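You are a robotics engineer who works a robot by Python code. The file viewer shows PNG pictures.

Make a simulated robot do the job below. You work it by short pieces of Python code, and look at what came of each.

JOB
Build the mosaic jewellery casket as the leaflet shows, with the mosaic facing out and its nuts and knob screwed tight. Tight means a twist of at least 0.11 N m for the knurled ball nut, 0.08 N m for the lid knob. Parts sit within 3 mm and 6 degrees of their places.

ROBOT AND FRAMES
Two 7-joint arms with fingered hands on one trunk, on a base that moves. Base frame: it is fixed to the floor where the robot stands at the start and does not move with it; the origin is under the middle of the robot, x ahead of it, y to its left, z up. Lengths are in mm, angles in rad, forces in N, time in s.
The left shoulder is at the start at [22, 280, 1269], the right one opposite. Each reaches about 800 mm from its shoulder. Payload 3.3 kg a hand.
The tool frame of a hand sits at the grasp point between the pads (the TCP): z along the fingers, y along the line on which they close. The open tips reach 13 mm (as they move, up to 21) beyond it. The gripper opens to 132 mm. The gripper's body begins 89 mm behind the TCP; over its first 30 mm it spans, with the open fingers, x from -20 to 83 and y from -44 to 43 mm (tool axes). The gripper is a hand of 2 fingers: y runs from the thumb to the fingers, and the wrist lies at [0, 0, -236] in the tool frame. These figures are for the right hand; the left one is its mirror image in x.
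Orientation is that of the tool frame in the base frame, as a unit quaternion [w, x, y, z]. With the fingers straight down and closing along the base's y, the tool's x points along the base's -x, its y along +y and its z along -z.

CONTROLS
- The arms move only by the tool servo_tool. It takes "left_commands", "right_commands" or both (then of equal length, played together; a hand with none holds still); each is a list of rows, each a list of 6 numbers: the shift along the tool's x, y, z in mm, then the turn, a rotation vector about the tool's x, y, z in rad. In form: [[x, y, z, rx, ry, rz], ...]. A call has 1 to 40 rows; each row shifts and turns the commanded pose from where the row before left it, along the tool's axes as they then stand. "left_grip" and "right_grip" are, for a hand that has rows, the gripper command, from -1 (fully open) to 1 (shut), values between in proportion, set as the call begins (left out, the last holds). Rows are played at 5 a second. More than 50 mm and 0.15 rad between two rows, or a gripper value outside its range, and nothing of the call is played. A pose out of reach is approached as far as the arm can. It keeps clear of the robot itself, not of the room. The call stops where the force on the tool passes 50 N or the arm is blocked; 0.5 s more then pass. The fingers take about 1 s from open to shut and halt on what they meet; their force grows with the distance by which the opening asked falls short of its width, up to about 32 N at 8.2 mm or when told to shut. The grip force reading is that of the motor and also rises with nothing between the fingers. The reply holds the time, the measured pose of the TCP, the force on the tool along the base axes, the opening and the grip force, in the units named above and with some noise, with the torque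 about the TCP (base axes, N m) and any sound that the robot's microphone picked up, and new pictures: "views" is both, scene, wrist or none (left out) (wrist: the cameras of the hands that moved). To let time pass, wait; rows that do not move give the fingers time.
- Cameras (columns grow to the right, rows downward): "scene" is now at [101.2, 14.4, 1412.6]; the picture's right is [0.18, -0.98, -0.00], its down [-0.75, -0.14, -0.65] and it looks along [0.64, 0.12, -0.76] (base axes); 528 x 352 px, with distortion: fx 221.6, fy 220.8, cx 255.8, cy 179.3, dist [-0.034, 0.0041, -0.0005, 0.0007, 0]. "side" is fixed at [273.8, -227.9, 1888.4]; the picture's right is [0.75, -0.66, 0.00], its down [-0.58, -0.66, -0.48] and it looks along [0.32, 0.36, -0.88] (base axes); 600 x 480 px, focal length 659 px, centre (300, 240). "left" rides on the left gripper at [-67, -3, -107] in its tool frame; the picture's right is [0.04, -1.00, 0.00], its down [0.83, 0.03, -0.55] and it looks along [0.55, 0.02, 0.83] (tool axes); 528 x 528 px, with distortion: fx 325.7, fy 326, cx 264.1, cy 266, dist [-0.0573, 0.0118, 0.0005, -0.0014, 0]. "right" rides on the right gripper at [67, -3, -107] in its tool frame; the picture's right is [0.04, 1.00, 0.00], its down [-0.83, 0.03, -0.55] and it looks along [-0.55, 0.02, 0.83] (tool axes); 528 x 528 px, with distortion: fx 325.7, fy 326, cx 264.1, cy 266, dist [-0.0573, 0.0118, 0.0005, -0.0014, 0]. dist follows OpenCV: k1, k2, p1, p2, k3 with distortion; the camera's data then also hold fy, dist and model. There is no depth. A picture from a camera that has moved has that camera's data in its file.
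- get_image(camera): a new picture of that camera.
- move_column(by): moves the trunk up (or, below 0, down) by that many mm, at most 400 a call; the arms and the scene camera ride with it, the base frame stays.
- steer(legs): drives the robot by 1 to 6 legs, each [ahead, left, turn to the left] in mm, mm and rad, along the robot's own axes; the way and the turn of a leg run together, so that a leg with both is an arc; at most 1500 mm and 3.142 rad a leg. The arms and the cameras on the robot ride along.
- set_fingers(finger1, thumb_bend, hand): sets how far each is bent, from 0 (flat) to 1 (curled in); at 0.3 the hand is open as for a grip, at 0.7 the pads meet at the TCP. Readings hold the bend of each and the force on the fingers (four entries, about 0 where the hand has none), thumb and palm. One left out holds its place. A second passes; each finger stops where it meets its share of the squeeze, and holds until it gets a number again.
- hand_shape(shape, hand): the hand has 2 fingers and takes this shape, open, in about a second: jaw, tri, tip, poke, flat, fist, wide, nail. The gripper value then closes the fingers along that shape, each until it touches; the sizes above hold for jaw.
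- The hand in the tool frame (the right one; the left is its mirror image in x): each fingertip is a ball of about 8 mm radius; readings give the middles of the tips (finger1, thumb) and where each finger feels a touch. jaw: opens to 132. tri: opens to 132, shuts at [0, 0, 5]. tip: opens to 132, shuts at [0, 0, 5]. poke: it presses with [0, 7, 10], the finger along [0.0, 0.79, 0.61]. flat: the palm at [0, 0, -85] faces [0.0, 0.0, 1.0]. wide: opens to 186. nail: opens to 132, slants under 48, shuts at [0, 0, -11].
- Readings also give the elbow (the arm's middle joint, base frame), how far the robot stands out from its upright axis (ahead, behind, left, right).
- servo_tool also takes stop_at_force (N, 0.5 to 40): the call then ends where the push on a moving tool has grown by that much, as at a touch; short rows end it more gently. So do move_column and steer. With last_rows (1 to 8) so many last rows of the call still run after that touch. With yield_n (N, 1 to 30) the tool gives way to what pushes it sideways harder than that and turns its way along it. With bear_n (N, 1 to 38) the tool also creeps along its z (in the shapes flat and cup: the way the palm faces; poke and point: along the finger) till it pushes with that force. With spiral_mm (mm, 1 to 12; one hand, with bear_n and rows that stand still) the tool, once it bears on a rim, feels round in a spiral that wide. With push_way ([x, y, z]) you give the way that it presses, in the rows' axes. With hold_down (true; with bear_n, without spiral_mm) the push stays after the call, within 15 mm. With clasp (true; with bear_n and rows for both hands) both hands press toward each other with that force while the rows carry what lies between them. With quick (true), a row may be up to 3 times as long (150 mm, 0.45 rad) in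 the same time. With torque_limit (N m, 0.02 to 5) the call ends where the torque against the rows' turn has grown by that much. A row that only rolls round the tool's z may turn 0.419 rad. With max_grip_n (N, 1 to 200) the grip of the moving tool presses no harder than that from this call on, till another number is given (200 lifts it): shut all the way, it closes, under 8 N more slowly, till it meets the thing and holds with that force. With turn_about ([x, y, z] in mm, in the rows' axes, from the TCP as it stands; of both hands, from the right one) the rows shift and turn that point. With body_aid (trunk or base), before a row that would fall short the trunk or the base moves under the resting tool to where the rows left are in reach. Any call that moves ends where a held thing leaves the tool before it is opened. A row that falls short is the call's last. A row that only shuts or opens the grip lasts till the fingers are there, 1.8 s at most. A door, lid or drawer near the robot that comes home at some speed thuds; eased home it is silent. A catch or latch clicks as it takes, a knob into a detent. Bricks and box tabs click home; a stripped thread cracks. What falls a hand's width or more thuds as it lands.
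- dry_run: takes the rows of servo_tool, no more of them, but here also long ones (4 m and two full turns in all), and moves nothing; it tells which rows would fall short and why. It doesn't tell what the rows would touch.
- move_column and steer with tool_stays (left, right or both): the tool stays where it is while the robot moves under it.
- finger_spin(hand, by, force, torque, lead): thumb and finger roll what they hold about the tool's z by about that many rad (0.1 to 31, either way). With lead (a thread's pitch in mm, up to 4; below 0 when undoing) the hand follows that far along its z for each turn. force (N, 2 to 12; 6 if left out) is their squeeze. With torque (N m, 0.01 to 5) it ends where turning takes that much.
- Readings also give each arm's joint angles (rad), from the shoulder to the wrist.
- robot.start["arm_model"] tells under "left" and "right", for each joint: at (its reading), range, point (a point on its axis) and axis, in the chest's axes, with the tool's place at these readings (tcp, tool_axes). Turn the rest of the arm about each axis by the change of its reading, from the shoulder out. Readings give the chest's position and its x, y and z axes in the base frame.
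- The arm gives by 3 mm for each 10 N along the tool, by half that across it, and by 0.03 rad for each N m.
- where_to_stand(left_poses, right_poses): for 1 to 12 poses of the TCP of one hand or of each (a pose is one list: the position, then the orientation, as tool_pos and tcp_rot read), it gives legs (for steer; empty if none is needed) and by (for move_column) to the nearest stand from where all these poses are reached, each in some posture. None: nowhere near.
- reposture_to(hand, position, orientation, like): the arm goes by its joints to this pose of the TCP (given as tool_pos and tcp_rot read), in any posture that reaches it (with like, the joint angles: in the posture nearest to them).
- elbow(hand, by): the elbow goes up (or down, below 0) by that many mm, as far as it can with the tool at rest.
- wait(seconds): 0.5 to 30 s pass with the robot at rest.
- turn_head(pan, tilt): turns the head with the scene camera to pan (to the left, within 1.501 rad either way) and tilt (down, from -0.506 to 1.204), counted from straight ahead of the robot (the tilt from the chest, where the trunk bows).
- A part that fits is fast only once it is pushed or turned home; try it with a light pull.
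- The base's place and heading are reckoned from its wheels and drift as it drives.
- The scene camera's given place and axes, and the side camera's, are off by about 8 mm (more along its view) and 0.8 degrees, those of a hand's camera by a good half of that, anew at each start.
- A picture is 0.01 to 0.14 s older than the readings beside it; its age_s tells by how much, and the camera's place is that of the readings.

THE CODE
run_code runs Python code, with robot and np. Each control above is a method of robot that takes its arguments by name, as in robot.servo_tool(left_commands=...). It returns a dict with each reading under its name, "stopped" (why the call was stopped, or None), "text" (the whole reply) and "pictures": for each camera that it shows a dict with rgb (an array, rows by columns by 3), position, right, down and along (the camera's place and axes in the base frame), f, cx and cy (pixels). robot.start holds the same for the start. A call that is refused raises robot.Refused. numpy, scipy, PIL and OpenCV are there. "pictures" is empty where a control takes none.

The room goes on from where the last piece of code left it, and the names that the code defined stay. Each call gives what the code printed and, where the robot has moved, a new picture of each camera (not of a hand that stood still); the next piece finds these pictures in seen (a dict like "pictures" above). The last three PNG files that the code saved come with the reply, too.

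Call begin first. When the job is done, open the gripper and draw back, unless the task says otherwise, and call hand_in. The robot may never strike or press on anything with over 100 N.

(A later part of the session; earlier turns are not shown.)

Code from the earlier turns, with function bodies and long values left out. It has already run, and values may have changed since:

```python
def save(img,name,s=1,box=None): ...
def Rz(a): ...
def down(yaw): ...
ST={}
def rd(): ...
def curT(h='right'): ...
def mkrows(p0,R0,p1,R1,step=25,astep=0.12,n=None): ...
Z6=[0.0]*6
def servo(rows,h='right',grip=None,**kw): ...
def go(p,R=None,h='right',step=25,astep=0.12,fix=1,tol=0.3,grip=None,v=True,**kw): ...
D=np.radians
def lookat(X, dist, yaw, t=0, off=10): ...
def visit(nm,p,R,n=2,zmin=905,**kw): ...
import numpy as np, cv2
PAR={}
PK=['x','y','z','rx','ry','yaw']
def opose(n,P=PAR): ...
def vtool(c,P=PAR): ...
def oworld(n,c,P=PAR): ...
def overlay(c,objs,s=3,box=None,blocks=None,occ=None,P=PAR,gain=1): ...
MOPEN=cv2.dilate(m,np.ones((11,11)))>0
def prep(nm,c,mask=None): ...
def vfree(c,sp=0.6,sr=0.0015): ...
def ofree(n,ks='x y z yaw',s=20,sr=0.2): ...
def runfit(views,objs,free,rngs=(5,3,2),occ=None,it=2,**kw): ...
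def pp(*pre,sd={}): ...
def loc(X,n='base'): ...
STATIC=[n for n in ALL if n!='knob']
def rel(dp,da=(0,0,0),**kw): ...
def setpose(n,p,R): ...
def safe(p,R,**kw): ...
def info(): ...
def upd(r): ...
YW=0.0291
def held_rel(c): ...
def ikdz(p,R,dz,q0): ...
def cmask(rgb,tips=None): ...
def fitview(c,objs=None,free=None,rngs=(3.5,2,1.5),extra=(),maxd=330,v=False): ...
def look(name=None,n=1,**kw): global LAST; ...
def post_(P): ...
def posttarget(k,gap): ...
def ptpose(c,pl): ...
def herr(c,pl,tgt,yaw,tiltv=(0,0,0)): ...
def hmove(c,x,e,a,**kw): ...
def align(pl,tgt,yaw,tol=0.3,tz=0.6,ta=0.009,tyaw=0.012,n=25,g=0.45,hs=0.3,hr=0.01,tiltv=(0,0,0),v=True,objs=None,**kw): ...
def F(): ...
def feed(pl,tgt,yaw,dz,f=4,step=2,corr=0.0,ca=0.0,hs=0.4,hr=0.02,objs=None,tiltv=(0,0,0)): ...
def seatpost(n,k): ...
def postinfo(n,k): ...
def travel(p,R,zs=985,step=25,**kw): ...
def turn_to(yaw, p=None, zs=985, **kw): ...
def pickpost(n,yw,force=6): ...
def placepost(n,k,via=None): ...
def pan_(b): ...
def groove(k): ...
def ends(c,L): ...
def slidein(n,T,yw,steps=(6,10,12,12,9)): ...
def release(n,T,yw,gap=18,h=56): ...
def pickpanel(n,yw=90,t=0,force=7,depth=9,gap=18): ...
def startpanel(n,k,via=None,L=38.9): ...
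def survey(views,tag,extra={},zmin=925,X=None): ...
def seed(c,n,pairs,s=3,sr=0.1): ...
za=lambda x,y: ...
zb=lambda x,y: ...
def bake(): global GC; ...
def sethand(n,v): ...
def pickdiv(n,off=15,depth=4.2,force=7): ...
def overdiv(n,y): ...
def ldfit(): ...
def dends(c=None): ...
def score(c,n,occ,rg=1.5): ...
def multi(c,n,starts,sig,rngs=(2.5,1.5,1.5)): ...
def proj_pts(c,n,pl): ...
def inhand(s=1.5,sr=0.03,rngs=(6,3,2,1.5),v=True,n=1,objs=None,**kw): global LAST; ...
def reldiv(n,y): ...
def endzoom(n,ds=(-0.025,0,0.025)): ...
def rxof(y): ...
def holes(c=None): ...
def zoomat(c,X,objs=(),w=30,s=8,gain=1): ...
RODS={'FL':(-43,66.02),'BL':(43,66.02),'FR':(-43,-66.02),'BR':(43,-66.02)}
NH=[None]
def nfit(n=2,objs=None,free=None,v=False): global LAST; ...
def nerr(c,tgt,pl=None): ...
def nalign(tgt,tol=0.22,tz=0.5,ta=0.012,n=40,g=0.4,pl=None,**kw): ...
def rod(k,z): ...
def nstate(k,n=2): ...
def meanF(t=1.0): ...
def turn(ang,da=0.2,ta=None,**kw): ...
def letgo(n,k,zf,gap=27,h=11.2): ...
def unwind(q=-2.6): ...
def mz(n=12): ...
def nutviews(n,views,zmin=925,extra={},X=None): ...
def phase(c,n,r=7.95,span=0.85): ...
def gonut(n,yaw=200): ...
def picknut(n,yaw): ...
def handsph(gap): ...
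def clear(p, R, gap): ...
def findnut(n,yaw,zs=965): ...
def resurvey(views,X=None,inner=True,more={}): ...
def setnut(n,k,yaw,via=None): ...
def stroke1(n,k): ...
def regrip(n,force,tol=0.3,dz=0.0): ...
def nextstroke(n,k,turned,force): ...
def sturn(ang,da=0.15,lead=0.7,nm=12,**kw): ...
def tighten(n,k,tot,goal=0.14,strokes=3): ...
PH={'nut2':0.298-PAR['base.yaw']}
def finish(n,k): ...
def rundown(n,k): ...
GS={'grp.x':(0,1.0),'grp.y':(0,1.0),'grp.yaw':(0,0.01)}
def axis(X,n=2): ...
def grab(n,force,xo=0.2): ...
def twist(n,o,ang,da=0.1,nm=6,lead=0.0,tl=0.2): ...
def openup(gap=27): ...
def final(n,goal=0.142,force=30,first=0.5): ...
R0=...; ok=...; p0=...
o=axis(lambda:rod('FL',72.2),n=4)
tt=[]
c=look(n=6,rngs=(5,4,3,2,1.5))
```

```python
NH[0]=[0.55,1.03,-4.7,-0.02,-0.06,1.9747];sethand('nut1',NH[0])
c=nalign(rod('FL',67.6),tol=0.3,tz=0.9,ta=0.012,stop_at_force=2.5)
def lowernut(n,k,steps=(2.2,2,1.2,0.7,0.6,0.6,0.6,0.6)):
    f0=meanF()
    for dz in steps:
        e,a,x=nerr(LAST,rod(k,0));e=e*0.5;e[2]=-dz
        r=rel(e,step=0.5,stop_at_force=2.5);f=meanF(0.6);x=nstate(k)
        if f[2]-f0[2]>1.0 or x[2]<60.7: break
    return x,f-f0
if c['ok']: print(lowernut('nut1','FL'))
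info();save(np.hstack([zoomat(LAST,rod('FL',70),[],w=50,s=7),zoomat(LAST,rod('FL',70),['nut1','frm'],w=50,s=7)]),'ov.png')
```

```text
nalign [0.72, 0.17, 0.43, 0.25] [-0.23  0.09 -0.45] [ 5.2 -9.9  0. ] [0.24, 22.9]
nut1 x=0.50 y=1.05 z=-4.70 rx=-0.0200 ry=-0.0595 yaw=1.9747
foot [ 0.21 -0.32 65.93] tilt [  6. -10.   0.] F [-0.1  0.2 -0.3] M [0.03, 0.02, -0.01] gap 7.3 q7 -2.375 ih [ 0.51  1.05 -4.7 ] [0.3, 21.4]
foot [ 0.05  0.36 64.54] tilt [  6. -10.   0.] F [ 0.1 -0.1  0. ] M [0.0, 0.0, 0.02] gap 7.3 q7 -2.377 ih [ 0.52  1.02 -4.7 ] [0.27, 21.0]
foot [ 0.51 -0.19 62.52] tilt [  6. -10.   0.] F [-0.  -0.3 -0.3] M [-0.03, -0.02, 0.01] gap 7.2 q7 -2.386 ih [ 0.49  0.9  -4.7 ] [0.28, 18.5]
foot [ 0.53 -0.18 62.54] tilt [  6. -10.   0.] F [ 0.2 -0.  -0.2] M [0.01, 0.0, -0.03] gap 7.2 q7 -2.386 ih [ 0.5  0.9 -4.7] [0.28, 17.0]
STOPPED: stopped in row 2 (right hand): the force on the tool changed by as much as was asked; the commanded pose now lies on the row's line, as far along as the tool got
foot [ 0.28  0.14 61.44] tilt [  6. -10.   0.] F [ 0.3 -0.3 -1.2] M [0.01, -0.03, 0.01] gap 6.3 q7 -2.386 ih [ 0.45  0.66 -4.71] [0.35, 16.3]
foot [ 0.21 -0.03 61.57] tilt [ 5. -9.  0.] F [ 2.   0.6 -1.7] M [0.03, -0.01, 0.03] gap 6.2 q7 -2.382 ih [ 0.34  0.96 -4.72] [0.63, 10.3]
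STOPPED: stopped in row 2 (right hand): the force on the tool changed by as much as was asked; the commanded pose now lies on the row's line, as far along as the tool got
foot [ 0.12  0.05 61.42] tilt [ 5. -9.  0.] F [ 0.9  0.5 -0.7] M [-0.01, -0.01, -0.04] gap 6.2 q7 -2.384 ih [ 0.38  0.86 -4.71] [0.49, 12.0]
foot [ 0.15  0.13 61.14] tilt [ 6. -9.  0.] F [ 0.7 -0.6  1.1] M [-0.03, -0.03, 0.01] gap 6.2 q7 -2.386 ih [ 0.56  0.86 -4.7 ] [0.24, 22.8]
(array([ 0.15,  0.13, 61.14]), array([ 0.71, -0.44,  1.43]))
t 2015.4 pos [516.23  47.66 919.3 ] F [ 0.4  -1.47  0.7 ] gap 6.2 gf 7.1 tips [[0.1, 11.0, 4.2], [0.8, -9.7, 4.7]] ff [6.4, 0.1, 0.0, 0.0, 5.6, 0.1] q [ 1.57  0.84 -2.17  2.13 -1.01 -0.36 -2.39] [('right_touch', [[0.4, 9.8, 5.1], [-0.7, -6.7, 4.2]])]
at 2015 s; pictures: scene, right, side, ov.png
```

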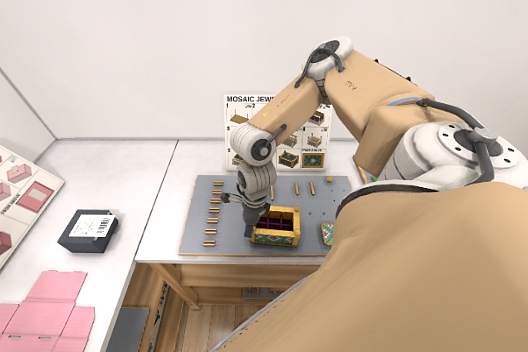

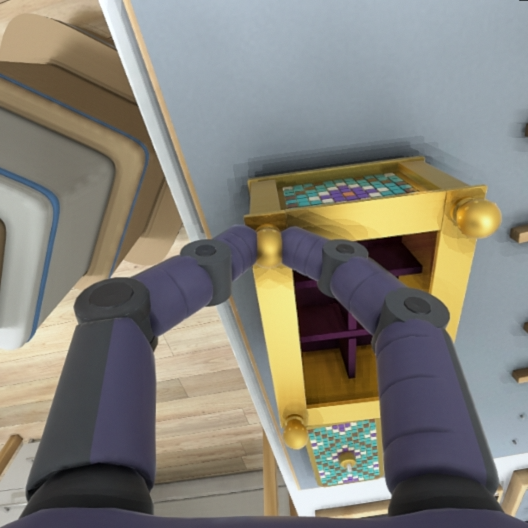

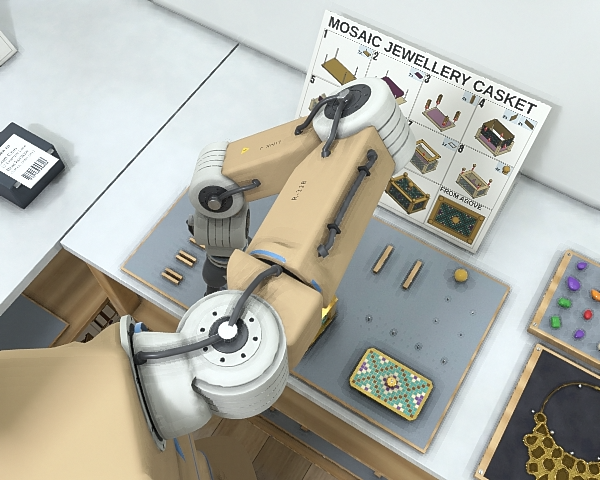

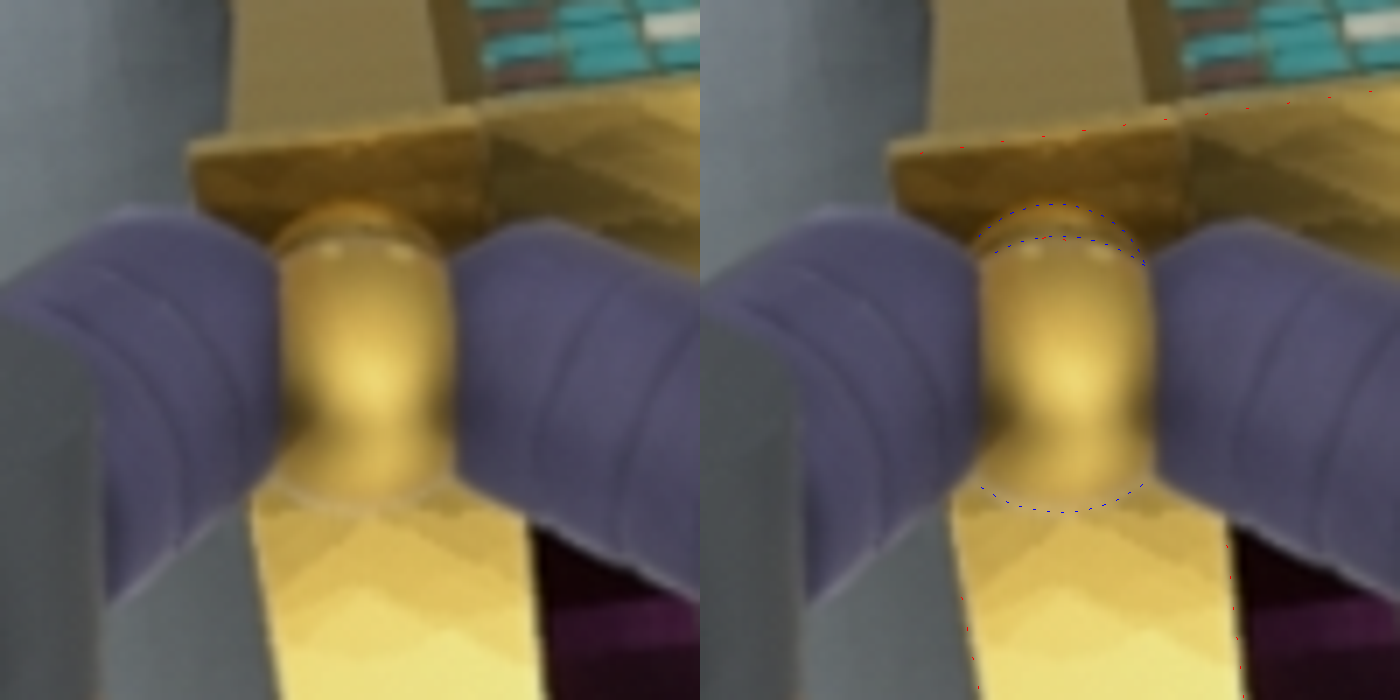

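```python
tot=0
for i in range(2):
    tp,tR=vtool(LAST);ax=tR.T@[0,0,-1.];o=tR.T@(rod('FL',72.2)-tp);q0=ST['right_joint angles'][6]
    r=servo([[0,0,0,*(ax*0.125).tolist()]]*13,turn_about=o.tolist(),bear_n=2,torque_limit=0.08);tot+=ST['right_joint angles'][6]-q0;meanF(0.6);nstate('FL')
    if r['stopped']: break
print(tot)
def runstrokes(n,place,tot,upto,force=12):
    # place(tot) updates the model; stops when the torque starts to rise
    while True:
        rel([0,0,2],step=2);unwind(-2.6);place(tot);o=grab(n,force)
        while ST['right_joint angles'][6]<2.45:
            q0=ST['right_joint angles'][6];ang=min(1.75 if tot<upto-1.7 else 0.6,2.7-q0)
            r,m,o=twist(n,o,ang,da=0.15 if ang>1 else 0.1,nm=4 if tot<upto-1.7 else 6,lead=0.7,tl=0.1);tot+=ST['right_joint angles'][6]-q0
            if m>0.05 or r['stopped']: openup();print('total',tot);return tot,m
            if abs(o[0])>1.6: break
        openup();print('total',tot)
        if tot>upto+8: return tot,m
letgo('nut1','FL',60.7)
tot,m=runstrokes('nut1',lambda t:setpose('nut1',rod('FL',max(70.3,72.4-t*0.7/6.283)),np.eye(3)),tot,18)
print(tot,m)
```

```text
foot [-0.45 -0.07 60.45] tilt [-10. -11.   0.] F [1.3 1.5 1.7] M [0.02, 0.0, 0.0] gap 7.4 q7 -0.726 ih [ 0.58  0.58 -4.7 ] [0.27, 20.7]
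foot [-0.08  0.44 60.18] tilt [-6.  9.  0.] F [0.6 0.7 1.2] M [0.01, -0.01, -0.02] gap 7.5 q7 0.791 ih [ 0.65  0.66 -4.69] [0.34, 18.8]
3.18
grab 6 [ 0.21 -0.38  4.62] [0.21 0.09 4.33] gap 11.9 (0.476, 19.0)
turned 1.74 q7 -0.81 Mz 0.007 F [0.7 1.7 0.4] gap 11.7 off [0.2 0.6 4.7] (0.416, 20.0) []
turned 1.75 q7 0.935 Mz 0.003 F [ 1.5  2.7 -0. ] gap 11.6 off [0.1 0.7 4.3] (0.234, 13.7) []
turned 1.76 q7 2.691 Mz 0.025 F [0.  1.1 0. ] gap 11.5 off [0.4 0.7 4.4] (0.018, 17.8) []
total 8.417
grab 6 [0.26 0.2  4.78] [0.1  0.5  4.32] gap 11.6 (0.052, 19.5)
turned 1.74 q7 -0.813 Mz 0.0 F [-0.1  1.6  0.6] gap 11.2 off [0.1 0.8 4.6] (0.506, 20.1) []
turned 1.72 q7 0.908 Mz 0.018 F [-0.3  1.3 -0.1] gap 11.1 off [0.3 1.1 4.3] (0.333, 16.6) []
turned 1.75 q7 2.66 Mz 0.022 F [-0.1  1.7  0. ] gap 10.8 off [0.4 0.7 4.5] (0.102, 16.8) []
total 13.634
grab 8 [0.27 0.43 4.78] [0.4  0.56 4.23] gap 11.2 (0.136, 20.6)
turned 1.72 q7 -0.845 Mz 0.0 F [ 0.2  1.5 -0.2] gap 10.1 off [0.4 0.6 4.7] (0.02, 20.8) []
turned 1.73 q7 0.885 Mz 0.01 F [ 0.2  1.3 -0.4] gap 10.1 off [0.6 0.7 4.2] (0.389, 17.7) []
turned 0.61 q7 1.492 Mz 0.013 F [-0.5  1.4 -0.3] gap 10.0 off [0.6 0.6 4.5] (0.275, 17.8) []
turned 0.59 q7 2.084 Mz 0.013 F [0.1 0.8 0.3] gap 10.0 off [0.5 0.4 4.5] (0.17, 17.9) []
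turned 0.59 q7 2.679 Mz 0.023 F [-0.7  1.5 -0. ] gap 10.0 off [0.7 0.4 4.5] (0.099, 15.0) []
total 18.879999999999995
grab 5 [ 0.25 -0.05  5.41] [0.4  0.01 5.  ] gap 11.2 (0.118, 19.2)
turned 0.6 q7 -1.981 Mz 0.015 F [-0.   0.9  0. ] gap 11.1 off [0.6 0.5 5.1] (0.103, 22.1) []
turned 0.59 q7 -1.388 Mz 0.063 F [ 0.4 -1.7  0.4] gap 11.0 off [0.4 0.6 5.1] (0.076, 24.6) []
total 20.074999999999996
20.074999999999996 0.06333333333333334
at 2114 s; pictures: scene, right, side
```

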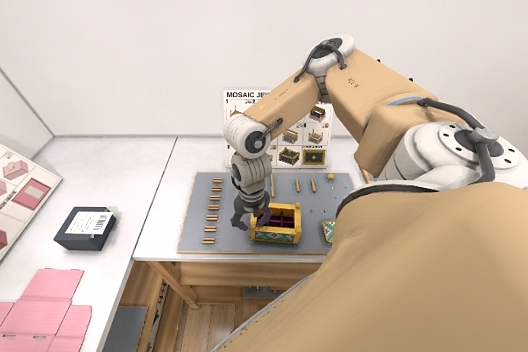

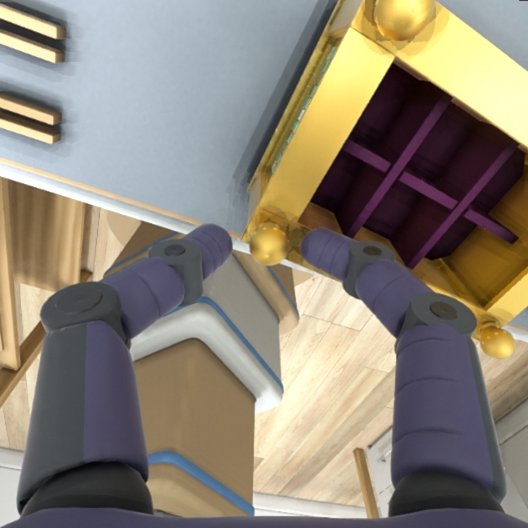

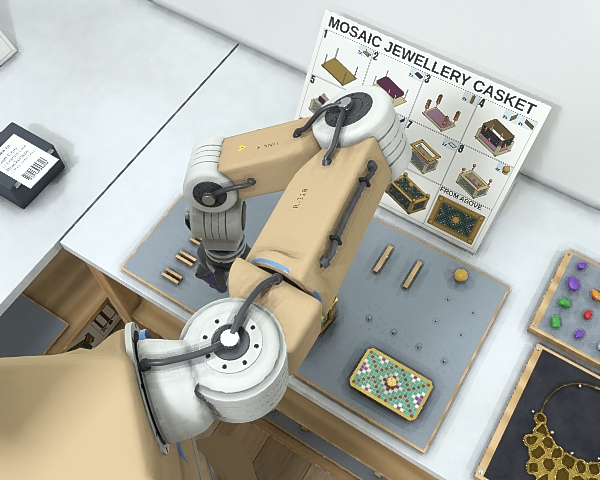

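```python
m=final('nut1');print(m,mz(10))
rel([0,0,32],step=6)
c=look(n=3,rngs=(5,4,3,2,1.5),free=GS);bake();PH['nut1']=phase(c,'nut1')[0]-PAR['base.yaw'];print(PH);pp('base')
p0,R0=curT();safe([p0[0],p0[1],975],R0,step=10)
more={}
for n in('nut1','nut2','nut3','nut4'): more.update(ofree(n,'x y z',s=0.5))
V=resurvey([(205,20,5,10),(205,90,5,10),(205,160,8,10),(205,225,8,10)],more=more)
for n in('nut1','nut2','nut3','nut4'): print(n,loc(opose(n)[0]).round(2),round((PH[n]+PAR['base.yaw'])%(np.pi/6),3),[phase(c,n) for c in V])
```

```text
grab 4 [0.39 0.21 5.41] [0.49 0.36 4.6 ] gap 11.6 (0.112, 22.3)
turned 0.49 q7 -0.899 Mz 0.095 F [-0.4  1.9  0.2] gap 11.6 off [0.5 0.4 4.5] (0.171, 20.7) []
turned 0.44 q7 -0.461 Mz 0.117 F [-2.3  0.7 -0.4] gap 11.6 off [0.5 0.5 4.5] (0.278, 19.4) []
turned 0.44 q7 -0.023 Mz 0.14 F [-2.3  0.6 -0.1] gap 11.6 off [0.5 0.5 4.6] (0.379, 18.3) []
turned 0.13 q7 0.108 Mz 0.159 F [0.  1.6 0.3] gap 11.6 off [0.6 0.3 4.7] (0.248, 19.8) []
0.159 (-0.01, array([0.11, 0.09, 0.27]))
grp -0.17671804542702868 0.04707422035506357 -0.00031722496732352164
{'nut2': 0.28481457729843646, 'nut4': 0.3851924088979085, 'nut3': 0.32288883509303534, 'nut1': 0.32290982863433454}
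base x=555.72 y=-22.96 z=842.49 rx=0.0000 ry=0.0000 yaw=-0.0649
n 4838 mad px 0.157
grp -0.055924404022908866 0.9702503345169193 -0.0016327474210278195
frm [ 0.09  0.52 59.24] [ 1.  1. -1.]
ld [ 0.48  0.41 35.38] [ 0.  5. -0.]
sd1 [ 0.62 21.33 35.37] [    2.    -1. -1573.]
sd2 [  0.5  -20.15  35.34] [   -4.    -4. -1571.]
pad [ 0.5  -0.08  5.88] [ 0.  0. -5.]
sp1 [-0.72 66.53 55.86] [   -5.    -3. -1568.]
sp2 [ -0.55 -65.24  56.06] [   3.   -0. 1570.]
lp1 [-43.03  -0.28  56.09] [ 0. -6. -1.]
lp2 [42.6  -0.39 55.97] [  -2.    1. 3144.]
post1 [-42.7   67.11  56.71] [  0.   0. -18.]
post2 [42.85 66.17 56.75] [    0.     0. -1589.]
post3 [-43.42 -65.74  56.68] [   0.    0. 1596.]
post4 [ 43.   -65.93  56.72] [   0.    0. 3141.]
base x=555.66 y=-21.99 z=842.49 rx=0.0000 ry=0.0000 yaw=-0.0665
nut1 [-42.89  66.06  70.37] 0.256 [(0.249, 16.3), (0.266, 13.8), (0.155, 3.0), (0.258, 18.8)]
nut2 [43.09 65.94 70.32] 0.218 [(0.252, 15.5), (0.523, 0.7), (0.234, 22.6), (0.25, 15.1)]
nut3 [ 42.99 -66.02  70.26] 0.256 [(0.244, 19.5), (0.269, 13.3), (0.247, 18.5), (0.21, 2.1)]
nut4 [-43.02 -66.11  70.12] 0.319 [(0.309, 12.8), (0.317, 16.9), (0.446, 2.8), (0.351, 17.3)]
at 2164 s; pictures: scene, right, side
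```

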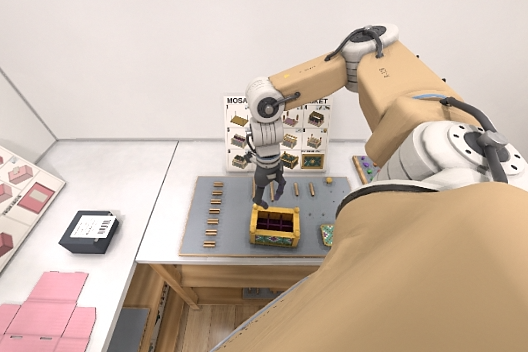

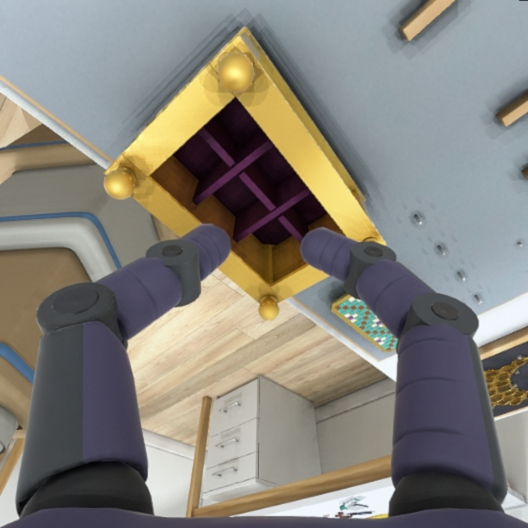

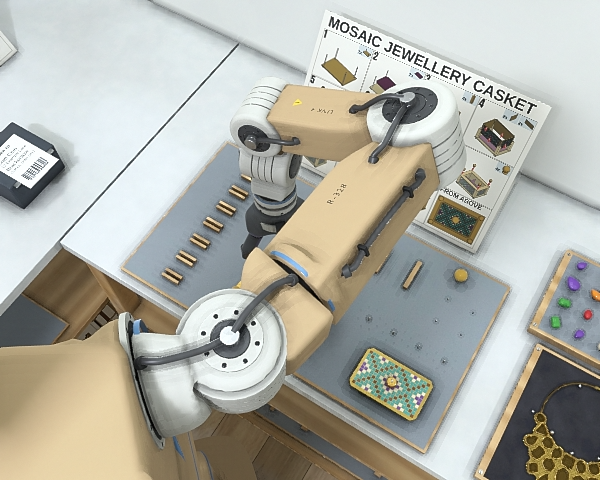

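```python
P0=np.array([557.25,-17.6,842.49]);Y0=0.0288
def want(k): return P0+Rz(Y0)@[*RODS[k],70.3]
def drag(n,k,frac=1.0):
    d=(want(k)-rod(k,70.3))*frac;d[2]=0;m=int(np.ceil(np.linalg.norm(d)/2.0))
    for i in range(m):
        r=rel(d/m,(0,0,0.6*(Y0-PAR['base.yaw'])/(m-i)*0.5),step=0.7);o=axis(lambda:opose(n)[0]);print(o.round(1),F().round(1),ST['right_moment'][2],ST['right_finger_gap'],round(PAR['base.x'],1),round(PAR['base.y'],1),round(PAR['base.yaw'],4))
        if abs(o[0])>1.8 or r['stopped']: break
gonut('nut3',137)
o=grab('nut3',14)
GS={'grp.x':(0,2.0),'grp.y':(0,2.0),'grp.yaw':(0,0.025)}
drag('nut3','BR')
GS={'grp.x':(0,1.0),'grp.y':(0,1.0),'grp.yaw':(0,0.01)}
openup();o=axis(lambda:opose('nut3')[0]);pp('base');print(o,want('BR')-rod('BR',70.3))
save(overlay(LAST,STATIC,s=2),'ov.png')
```

```text
grab 5 [0.07 0.28 4.83] [-0.29  0.03  4.51] gap 14.5 (0.254, 17.5)
[-0.1  0.3  4.5] [-0.5 -3.1  0.3] -0.01 14.4 555.5 -22.2 -0.0653
[-0.1  1.2  4.4] [-2.2 -4.1 -0.1] 0.0 14.4 555.9 -22.2 -0.0673
[-0.3  2.4  4.4] [-3.2 -5.2  0.3] 0.04 14.4 555.5 -22.2 -0.0645
[-0.4  2.8  4.4] [-4.8 -6.   0.7] 0.04 14.5 555.7 -22.1 -0.0653
[-0.2  3.   4.5] [-4.  -7.  -0.6] 0.04 14.4 557.0 -21.6 -0.0485
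[0.2 2.9 4.6] [-2.9 -8.  -0.5] 0.03 14.2 557.5 -21.3 -0.0394
base x=557.53 y=-21.35 z=842.49 rx=0.0000 ry=0.0000 yaw=-0.0397
[-0.42  2.41  4.24] [4.25 6.67 0.  ]
at 2181 s; pictures: scene, right, side, ov.png
```

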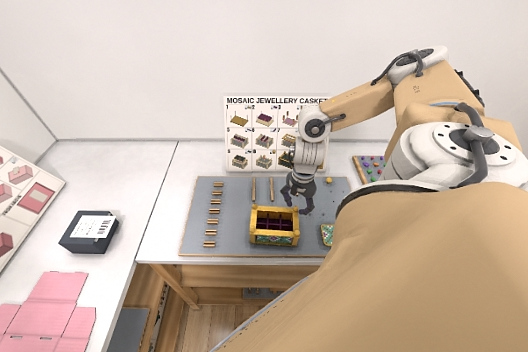

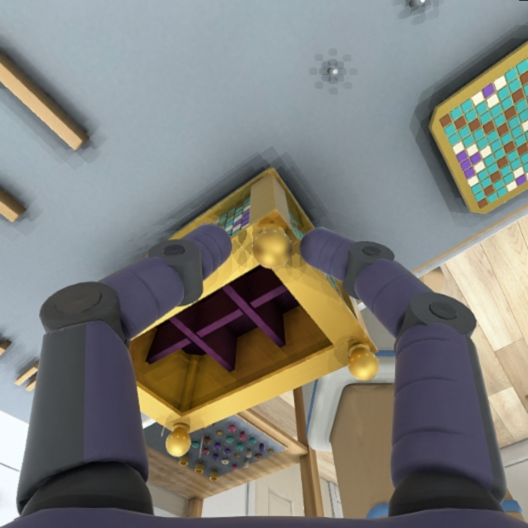

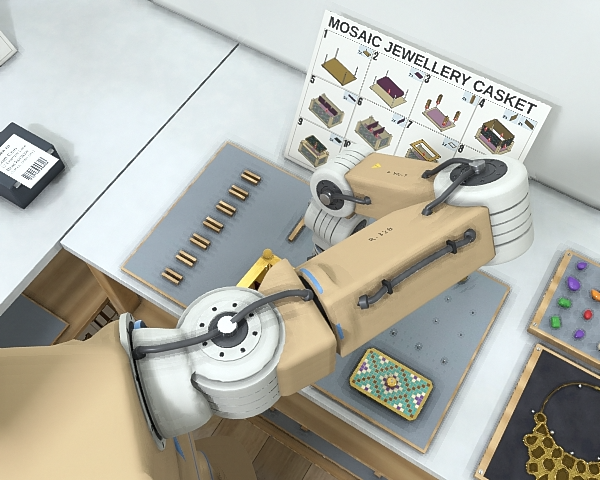

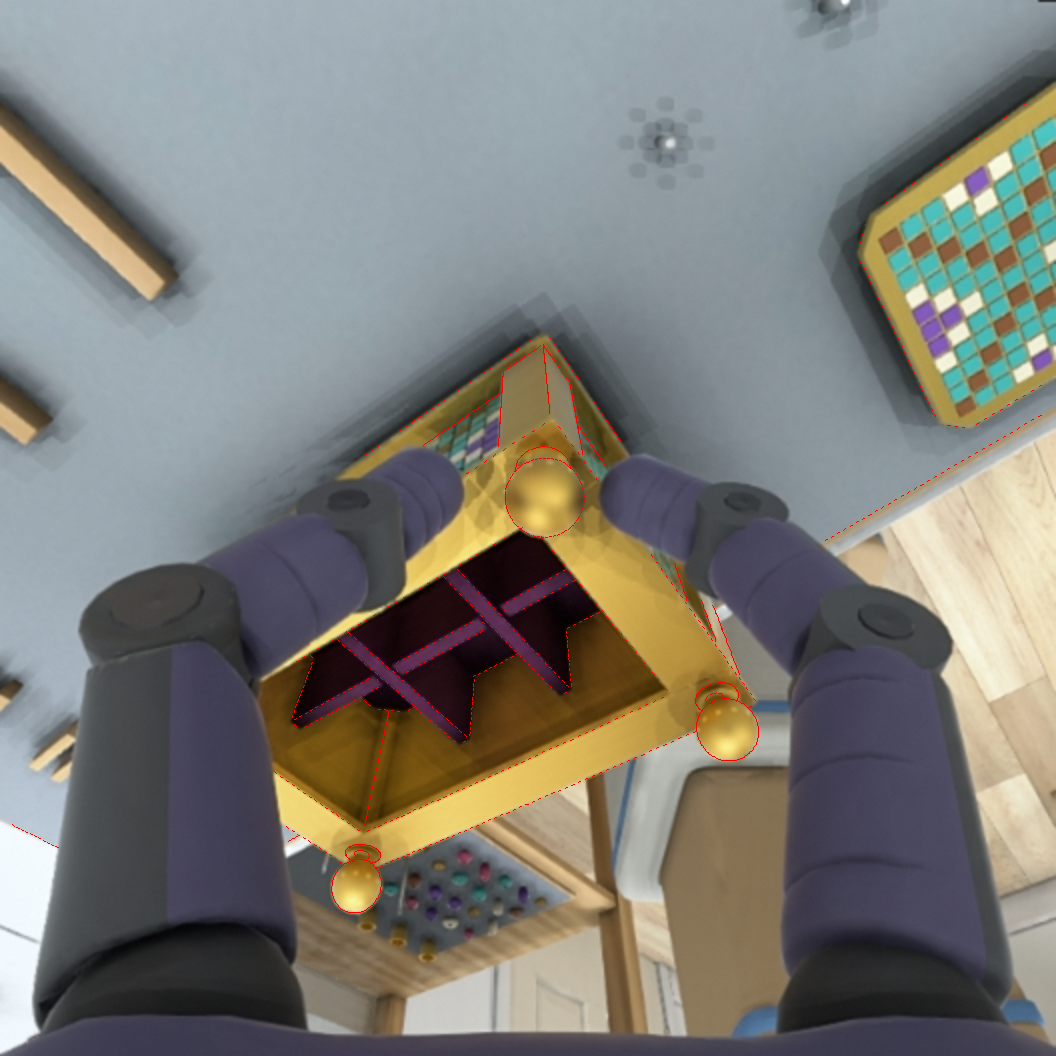

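```python
def drag(n,k,nmax=14):
    for i in range(nmax):
        d=want(k)-rod(k,70.3);d[2]=0;L_=np.linalg.norm(d)
        if L_<0.9: break
        r=rel(d/L_*min(2.0,max(L_,1.2)),(0,0,0.006),step=0.7);o=axis(lambda:opose(n)[0]);print(o.round(1),F().round(1),ST['right_moment'][2],ST['right_finger_gap'],round(PAR['base.x'],1),round(PAR['base.y'],1),round(PAR['base.yaw'],4))
        if abs(o[0])>1.8 or r['stopped'] or np.linalg.norm(F())>13: break
o=grab('nut3',14)
GS={'grp.x':(0,2.0),'grp.y':(0,2.0),'grp.yaw':(0,0.025)}
drag('nut3','BR')
GS={'grp.x':(0,1.0),'grp.y':(0,1.0),'grp.yaw':(0,0.01)}
openup();o=axis(lambda:opose('nut3')[0]);pp('base');print(o,want('BR')-rod('BR',70.3))
def recheck(n):
    o=grab(n,30);ph0=phase(LAST,n)[0]
    for ang in(0.2,0.1,0.1,0.15,0.2,0.2):
        r,m,o=twist(n,o,ang,da=0.05,nm=10)
        if m>0.138 or r['stopped'] or abs(o[0])>1.3: break
    openup();axis(lambda:opose(n)[0],n=3);ph=phase(LAST,n)[0];PH[n]=ph-PAR['base.yaw'];print(n,'torque',round(m,3),'turned',round((ph0-ph+0.1)%(np.pi/6)-0.1,3));return m
m=recheck('nut3');rel([0,0,32],step=6)
```

```text
grab 6 [0.03 0.28 5.38] [-0.32 -0.04  4.99] gap 12.9 (0.289, 20.7)
[-0.2  0.4  5.3] [-1.2 -2.5  1.4] 0.04 12.5 557.4 -21.3 -0.0388
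[-0.3  1.   4.9] [-2.2 -4.4  0.4] 0.02 12.6 557.4 -21.2 -0.0389
[-0.1  1.7  5.1] [-3.3 -6.   0.2] -0.01 12.7 557.9 -21.0 -0.0329
[0.5 2.  5. ] [-1.6 -8.1  0.6] 0.02 12.5 558.5 -20.4 -0.0202
[1.7 1.8 5. ] [ 1.3 -8.9  0.3] 0.0 12.5 559.8 -19.7 -0.0061
[3.2 2.  5.5] [ 0.  -6.4  0.2] -0.01 12.4 560.2 -19.4 -0.0008
base x=560.21 y=-19.45 z=842.49 rx=0.0000 ry=0.0000 yaw=-0.0005
[2.92 1.45 5.14] [-1.04  3.13  0.  ]
grab 4 [ 0.19 -0.06  5.42] [-0.04  0.4   4.34] gap 12.5 (0.329, 17.7)
turned 0.19 q7 -0.852 Mz 0.051 F [-0.8  1.9  0.1] gap 12.5 off [-0.   0.3  4.2] (0.291, 14.4) []
turned 0.1 q7 -0.749 Mz 0.137 F [-0.4 -1.5  0.2] gap 12.6 off [-0.3  0.6  4.1] (0.274, 16.1) []
turned 0.09 q7 -0.654 Mz 0.175 F [-1.  -1.3  0.2] gap 12.6 off [-0.3  0.6  4. ] (0.247, 16.3) []
nut3 torque 0.175 turned 0.045
at 2215 s; pictures: scene, right, side
```

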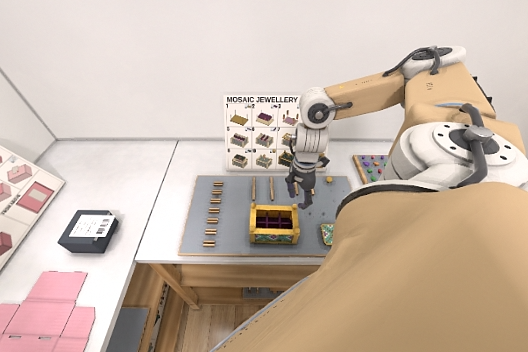

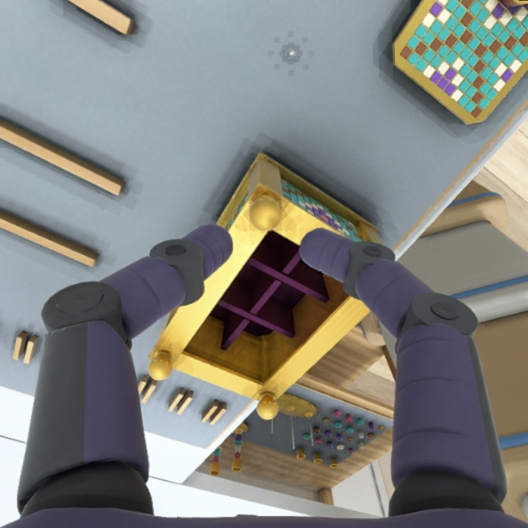

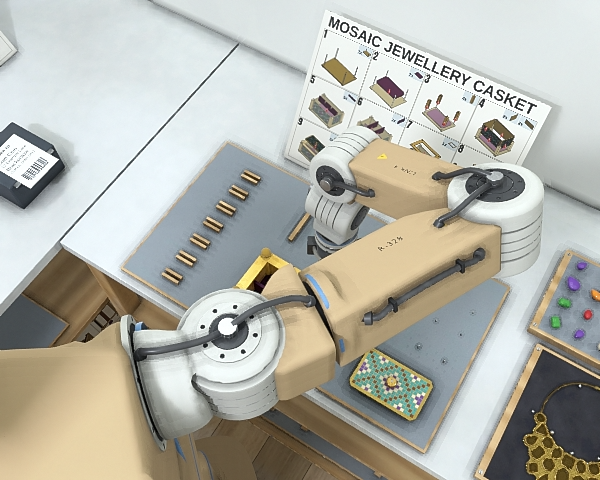

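```python
def drag(n,k,nmax=10):
    for i in range(nmax):
        d=want(k)-rod(k,70.3);ty=vtool(LAST)[1][:,1];L_=d@ty
        if abs(L_)<0.9: break
        o=axis(lambda:opose(n)[0]);tx=vtool(LAST)[1][:,0]
        r=rel(ty*np.sign(L_)*1.6+tx*np.clip(o[0]-0.2,-0.7,0.7)*0.7,(0,0,0.002),step=0.7);o=axis(lambda:opose(n)[0]);print(o.round(1),F().round(1),ST['right_moment'][2],ST['right_finger_gap'],round(PAR['base.x'],1),round(PAR['base.y'],1),round(PAR['base.yaw'],4))
        if abs(o[0])>1.8 or r['stopped'] or np.linalg.norm(F())>13: break
p0,R0=curT();safe([p0[0],p0[1],960],R0,step=10)
X=opose('nut2')[0];safe([X[0],X[1],960],down(D(170)),step=12,astep=0.1)
d=want('BL')-rod('BL',70.3);yw_=np.degrees(np.arctan2(d[1],d[0]))+90;print(d,yw_)
gonut('nut2',yw_)
o=grab('nut2',14)
GS={'grp.x':(0,2.0),'grp.y':(0,2.0),'grp.yaw':(0,0.025)}
drag('nut2','BL')
GS={'grp.x':(0,1.0),'grp.y':(0,1.0),'grp.yaw':(0,0.01)}
openup();o=axis(lambda:opose('nut2')[0]);pp('base')
m=recheck('nut2');rel([0,0,32],step=6);pp('base')
```

```text
[-7.37  3.31  0.  ] 245.77672086804998
grab 4 [ 0.2  -0.22  4.98] [0.09 0.6  4.75] gap 11.4 (0.311, 19.9)
[0.1 1.5 4.7] [ 2.  -1.5  0.4] 0.01 11.4 560.3 -18.6 -0.0033
[0.2 2.2 5.1] [ 4.7 -1.2 -0.2] 0.0 10.8 560.4 -19.3 -0.0023
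[0.1 3.2 4.7] [ 5.4 -2.3 -0.1] -0.03 10.9 560.3 -19.8 -0.0023
[0.1 3.5 4.8] [ 7.2 -3.9  0.1] -0.03 10.9 560.2 -19.8 -0.0027
[0.3 5.7 4.5] [ 5.8 -3.2  0. ] 0.01 10.9 559.3 -18.9 -0.0014
[0.2 3.4 4.9] [ 6.5 -4.   0.1] -0.01 10.9 559.1 -18.7 0.0183
[0.5 5.7 4.8] [ 7.  -3.8 -0.4] 0.0 10.3 558.3 -18.6 0.013
[0.2 4.9 4.4] [ 6.7 -1.4 -0.1] 0.02 12.0 557.7 -17.8 0.0279
base x=557.60 y=-17.60 z=842.49 rx=0.0000 ry=0.0000 yaw=0.0426
grab 10 [0.04 0.38 5.33] [0.14 0.41 4.71] gap 12.6 (0.372, 19.7)
turned 0.19 q7 -2.365 Mz 0.144 F [-0.6  2.   0.2] gap 12.6 off [0.4 0.2 4.5] (0.255, 19.4) []
nut2 torque 0.144 turned 0.08
base x=557.56 y=-17.39 z=842.49 rx=0.0000 ry=0.0000 yaw=0.0407
at 2253 s; pictures: scene, right, side
```

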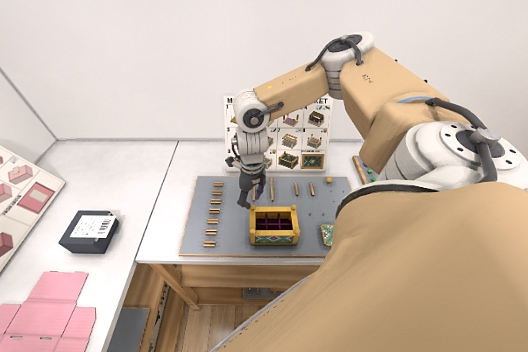

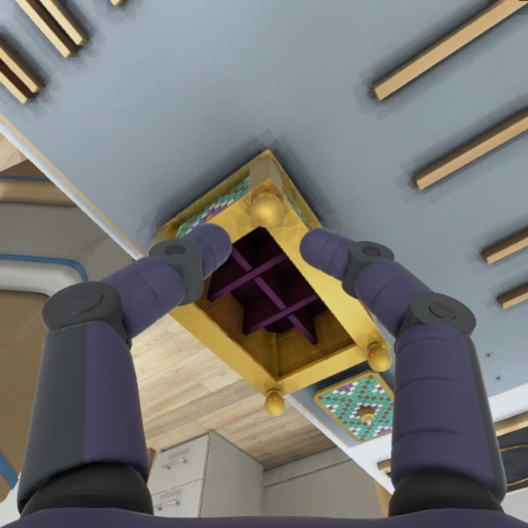

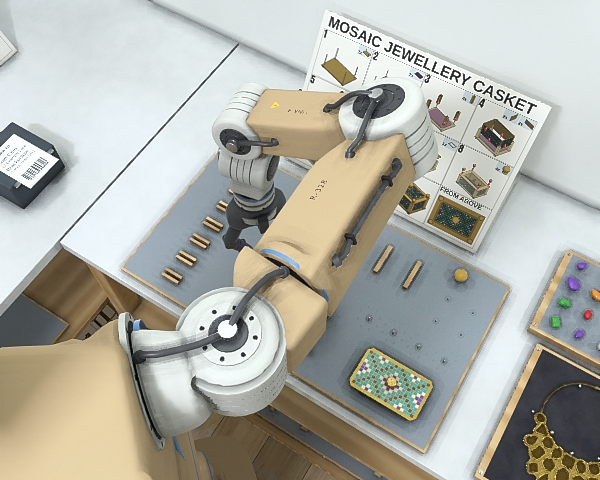

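```python
p0,R0=curT();safe([p0[0],p0[1],975],R0,step=10)
safe([560,-20,975],down(D(190)),step=12,astep=0.1)
r=robot.move_column(by=50);upd(r);print(ST['chest position'],curT()[0])
X=opose('nut4')[0];safe([X[0],X[1],975],down(D(170)),step=12,astep=0.1)
c=look(n=2,rngs=(6,4,3,2,1.5),free=GS);bake()
gonut('nut4',170);m=recheck('nut4');rel([0,0,35],step=6)
p0,R0=curT();safe([p0[0],p0[1],975],R0,step=10)
servo([Z6]*3,grip=-1)
safe([545,-240,975],down(D(150)),step=15,astep=0.1)
X=opose('lid')[0];LV=[]
for i,(dist,yaw,t,off) in enumerate([(180,150,10,10),(190,180,35,5),(180,100,30,8),(170,90,0,10)]):
    p,R=lookat(X,dist,yaw,t,off);print(p,clear(p,R,132))
    if clear(p,R,132)<15: continue
    c=visit('lv%d'%i,p,R,n=5,zmin=872,step=12,astep=0.08,stop_at_force=5)
    if c is not None: prep('lv%d'%i,c,MOPEN);fitview(c,rngs=(4,2.5,1.5));LV.append(c)
save(np.hstack([overlay(c,['lid'],s=1.3) for c in LV]),'ov.png')
```

```text
[89.5, 47.4, 1397.5] [ 561.15  -19.72 1024.4 ]
grp -0.3849727270560048 1.2013710907771222 0.0006809301333272435
grab 4 [ 0.09 -0.31  5.24] [0.47 0.45 4.46] gap 10.7 (0.431, 21.4)
turned 0.19 q7 -1.182 Mz 0.118 F [ 0.3 -0.5 -0.2] gap 10.5 off [0.3 0.9 4.4] (0.382, 20.0) []
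turned 0.1 q7 -1.084 Mz 0.129 F [-1.2  2.   0.2] gap 10.6 off [0.3 0.6 4.5] (0.301, 17.6) []
turned 0.1 q7 -0.986 Mz 0.125 F [-1.   1.9 -0. ] gap 10.6 off [0.3 0.6 4.5] (0.21, 19.3) []
turned 0.16 q7 -0.829 Mz 0.141 F [ 2.6 -0.1  0.1] gap 10.6 off [0.7 0.5 4.4] (0.075, 22.6) []
nut4 torque 0.141 turned 0.355
[ 556.34 -250.34  902.14] 70.4
lv0 [ 556.6  -250.18  902.  ] [ 0.74  1.69 -1.92  1.81 -0.41  0.03 -1.72]
[ 598.82 -243.34  881.33] 44.8
lv1 too low [ 598.82 -243.34  881.33]
[ 548.47 -277.13  888.57] 163.1
lv2 [ 548.84 -276.77  887.2 ] [ 0.24  1.47 -2.2   1.36  0.8   0.44 -0.64]
[ 542.03 -241.13  894.68] 138.9
lv3 [ 542.43 -241.25  896.9 ] [ 0.56  1.66 -1.81  2.   -0.33 -0.34 -0.58]
at 2304 s; pictures: scene, right, left, side
```

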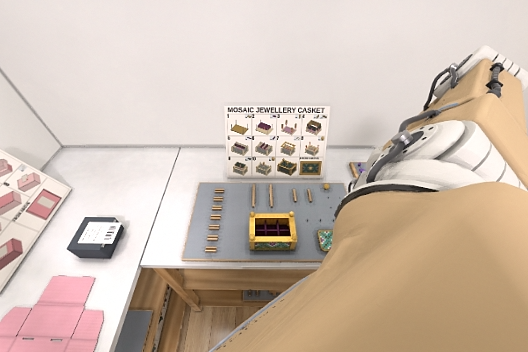

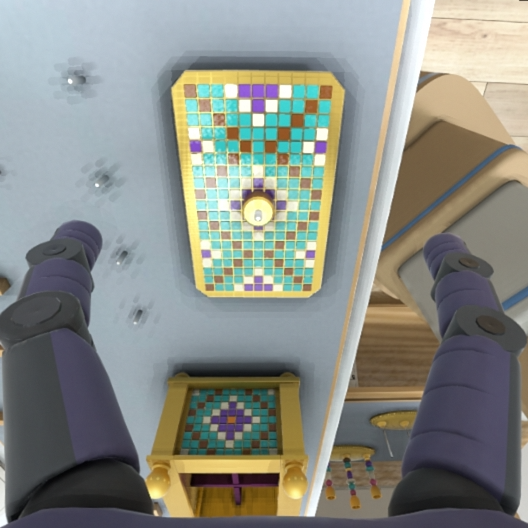

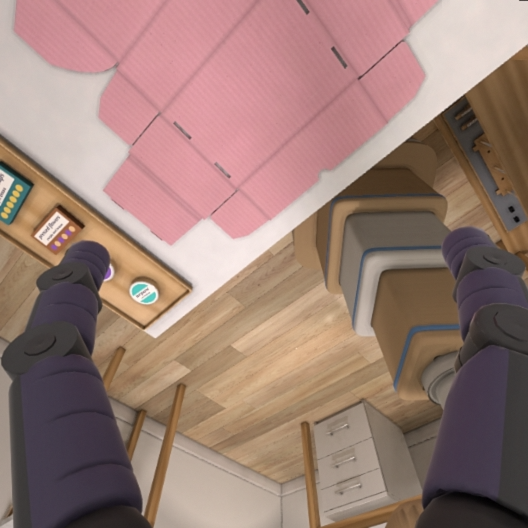

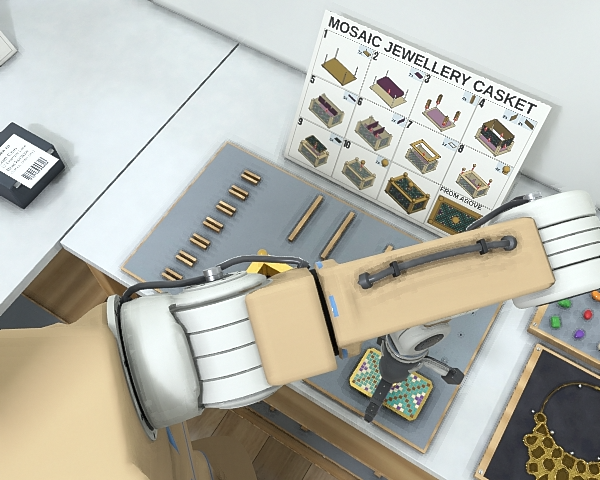

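```python
fr={}
for c in LV: fr.update(vfree(c))
fr.update(ofree('lid','x y z rx ry yaw',s=1,sr=0.01));fr.update({k:(None,0.5) for k in('LID.a','LID.b','LID.c','LID.t')});fr.update(GS)
B,sd=runfit(LV,STATIC,fr,(3,2,1.5,1.5),maxd=330);bake();pp('lid',sd=sd);print([(k,round(PAR[k],2)) for k in('LID.a','LID.b','LID.c','LID.t')])
X=opose('lid')[0]
save(np.hstack([zoomat(c,X,['lid'],w=150,s=3,gain=1.3) for c in LV[:2]]),'ov.png')
save(np.hstack([zoomat(c,X+[0,0,6],[],w=36,s=8) for c in LV]),'ov2.png')
```

```text
n 2356 mad px 0.176
grp -0.15008508122228895 1.6252166110932305 0.0024651969183401823
lid x=545.04(0.072) y=-239.49(0.14) z=845.80(0.16) rx=0.0036(0.002) ry=0.0017(0.0025) yaw=0.0293(0.00093)
[('LID.a', 37.99), ('LID.b', 61.07), ('LID.c', 7.03), ('LID.t', 2.56)]
at 2304 s; pictures: ov.png, ov2.png
```

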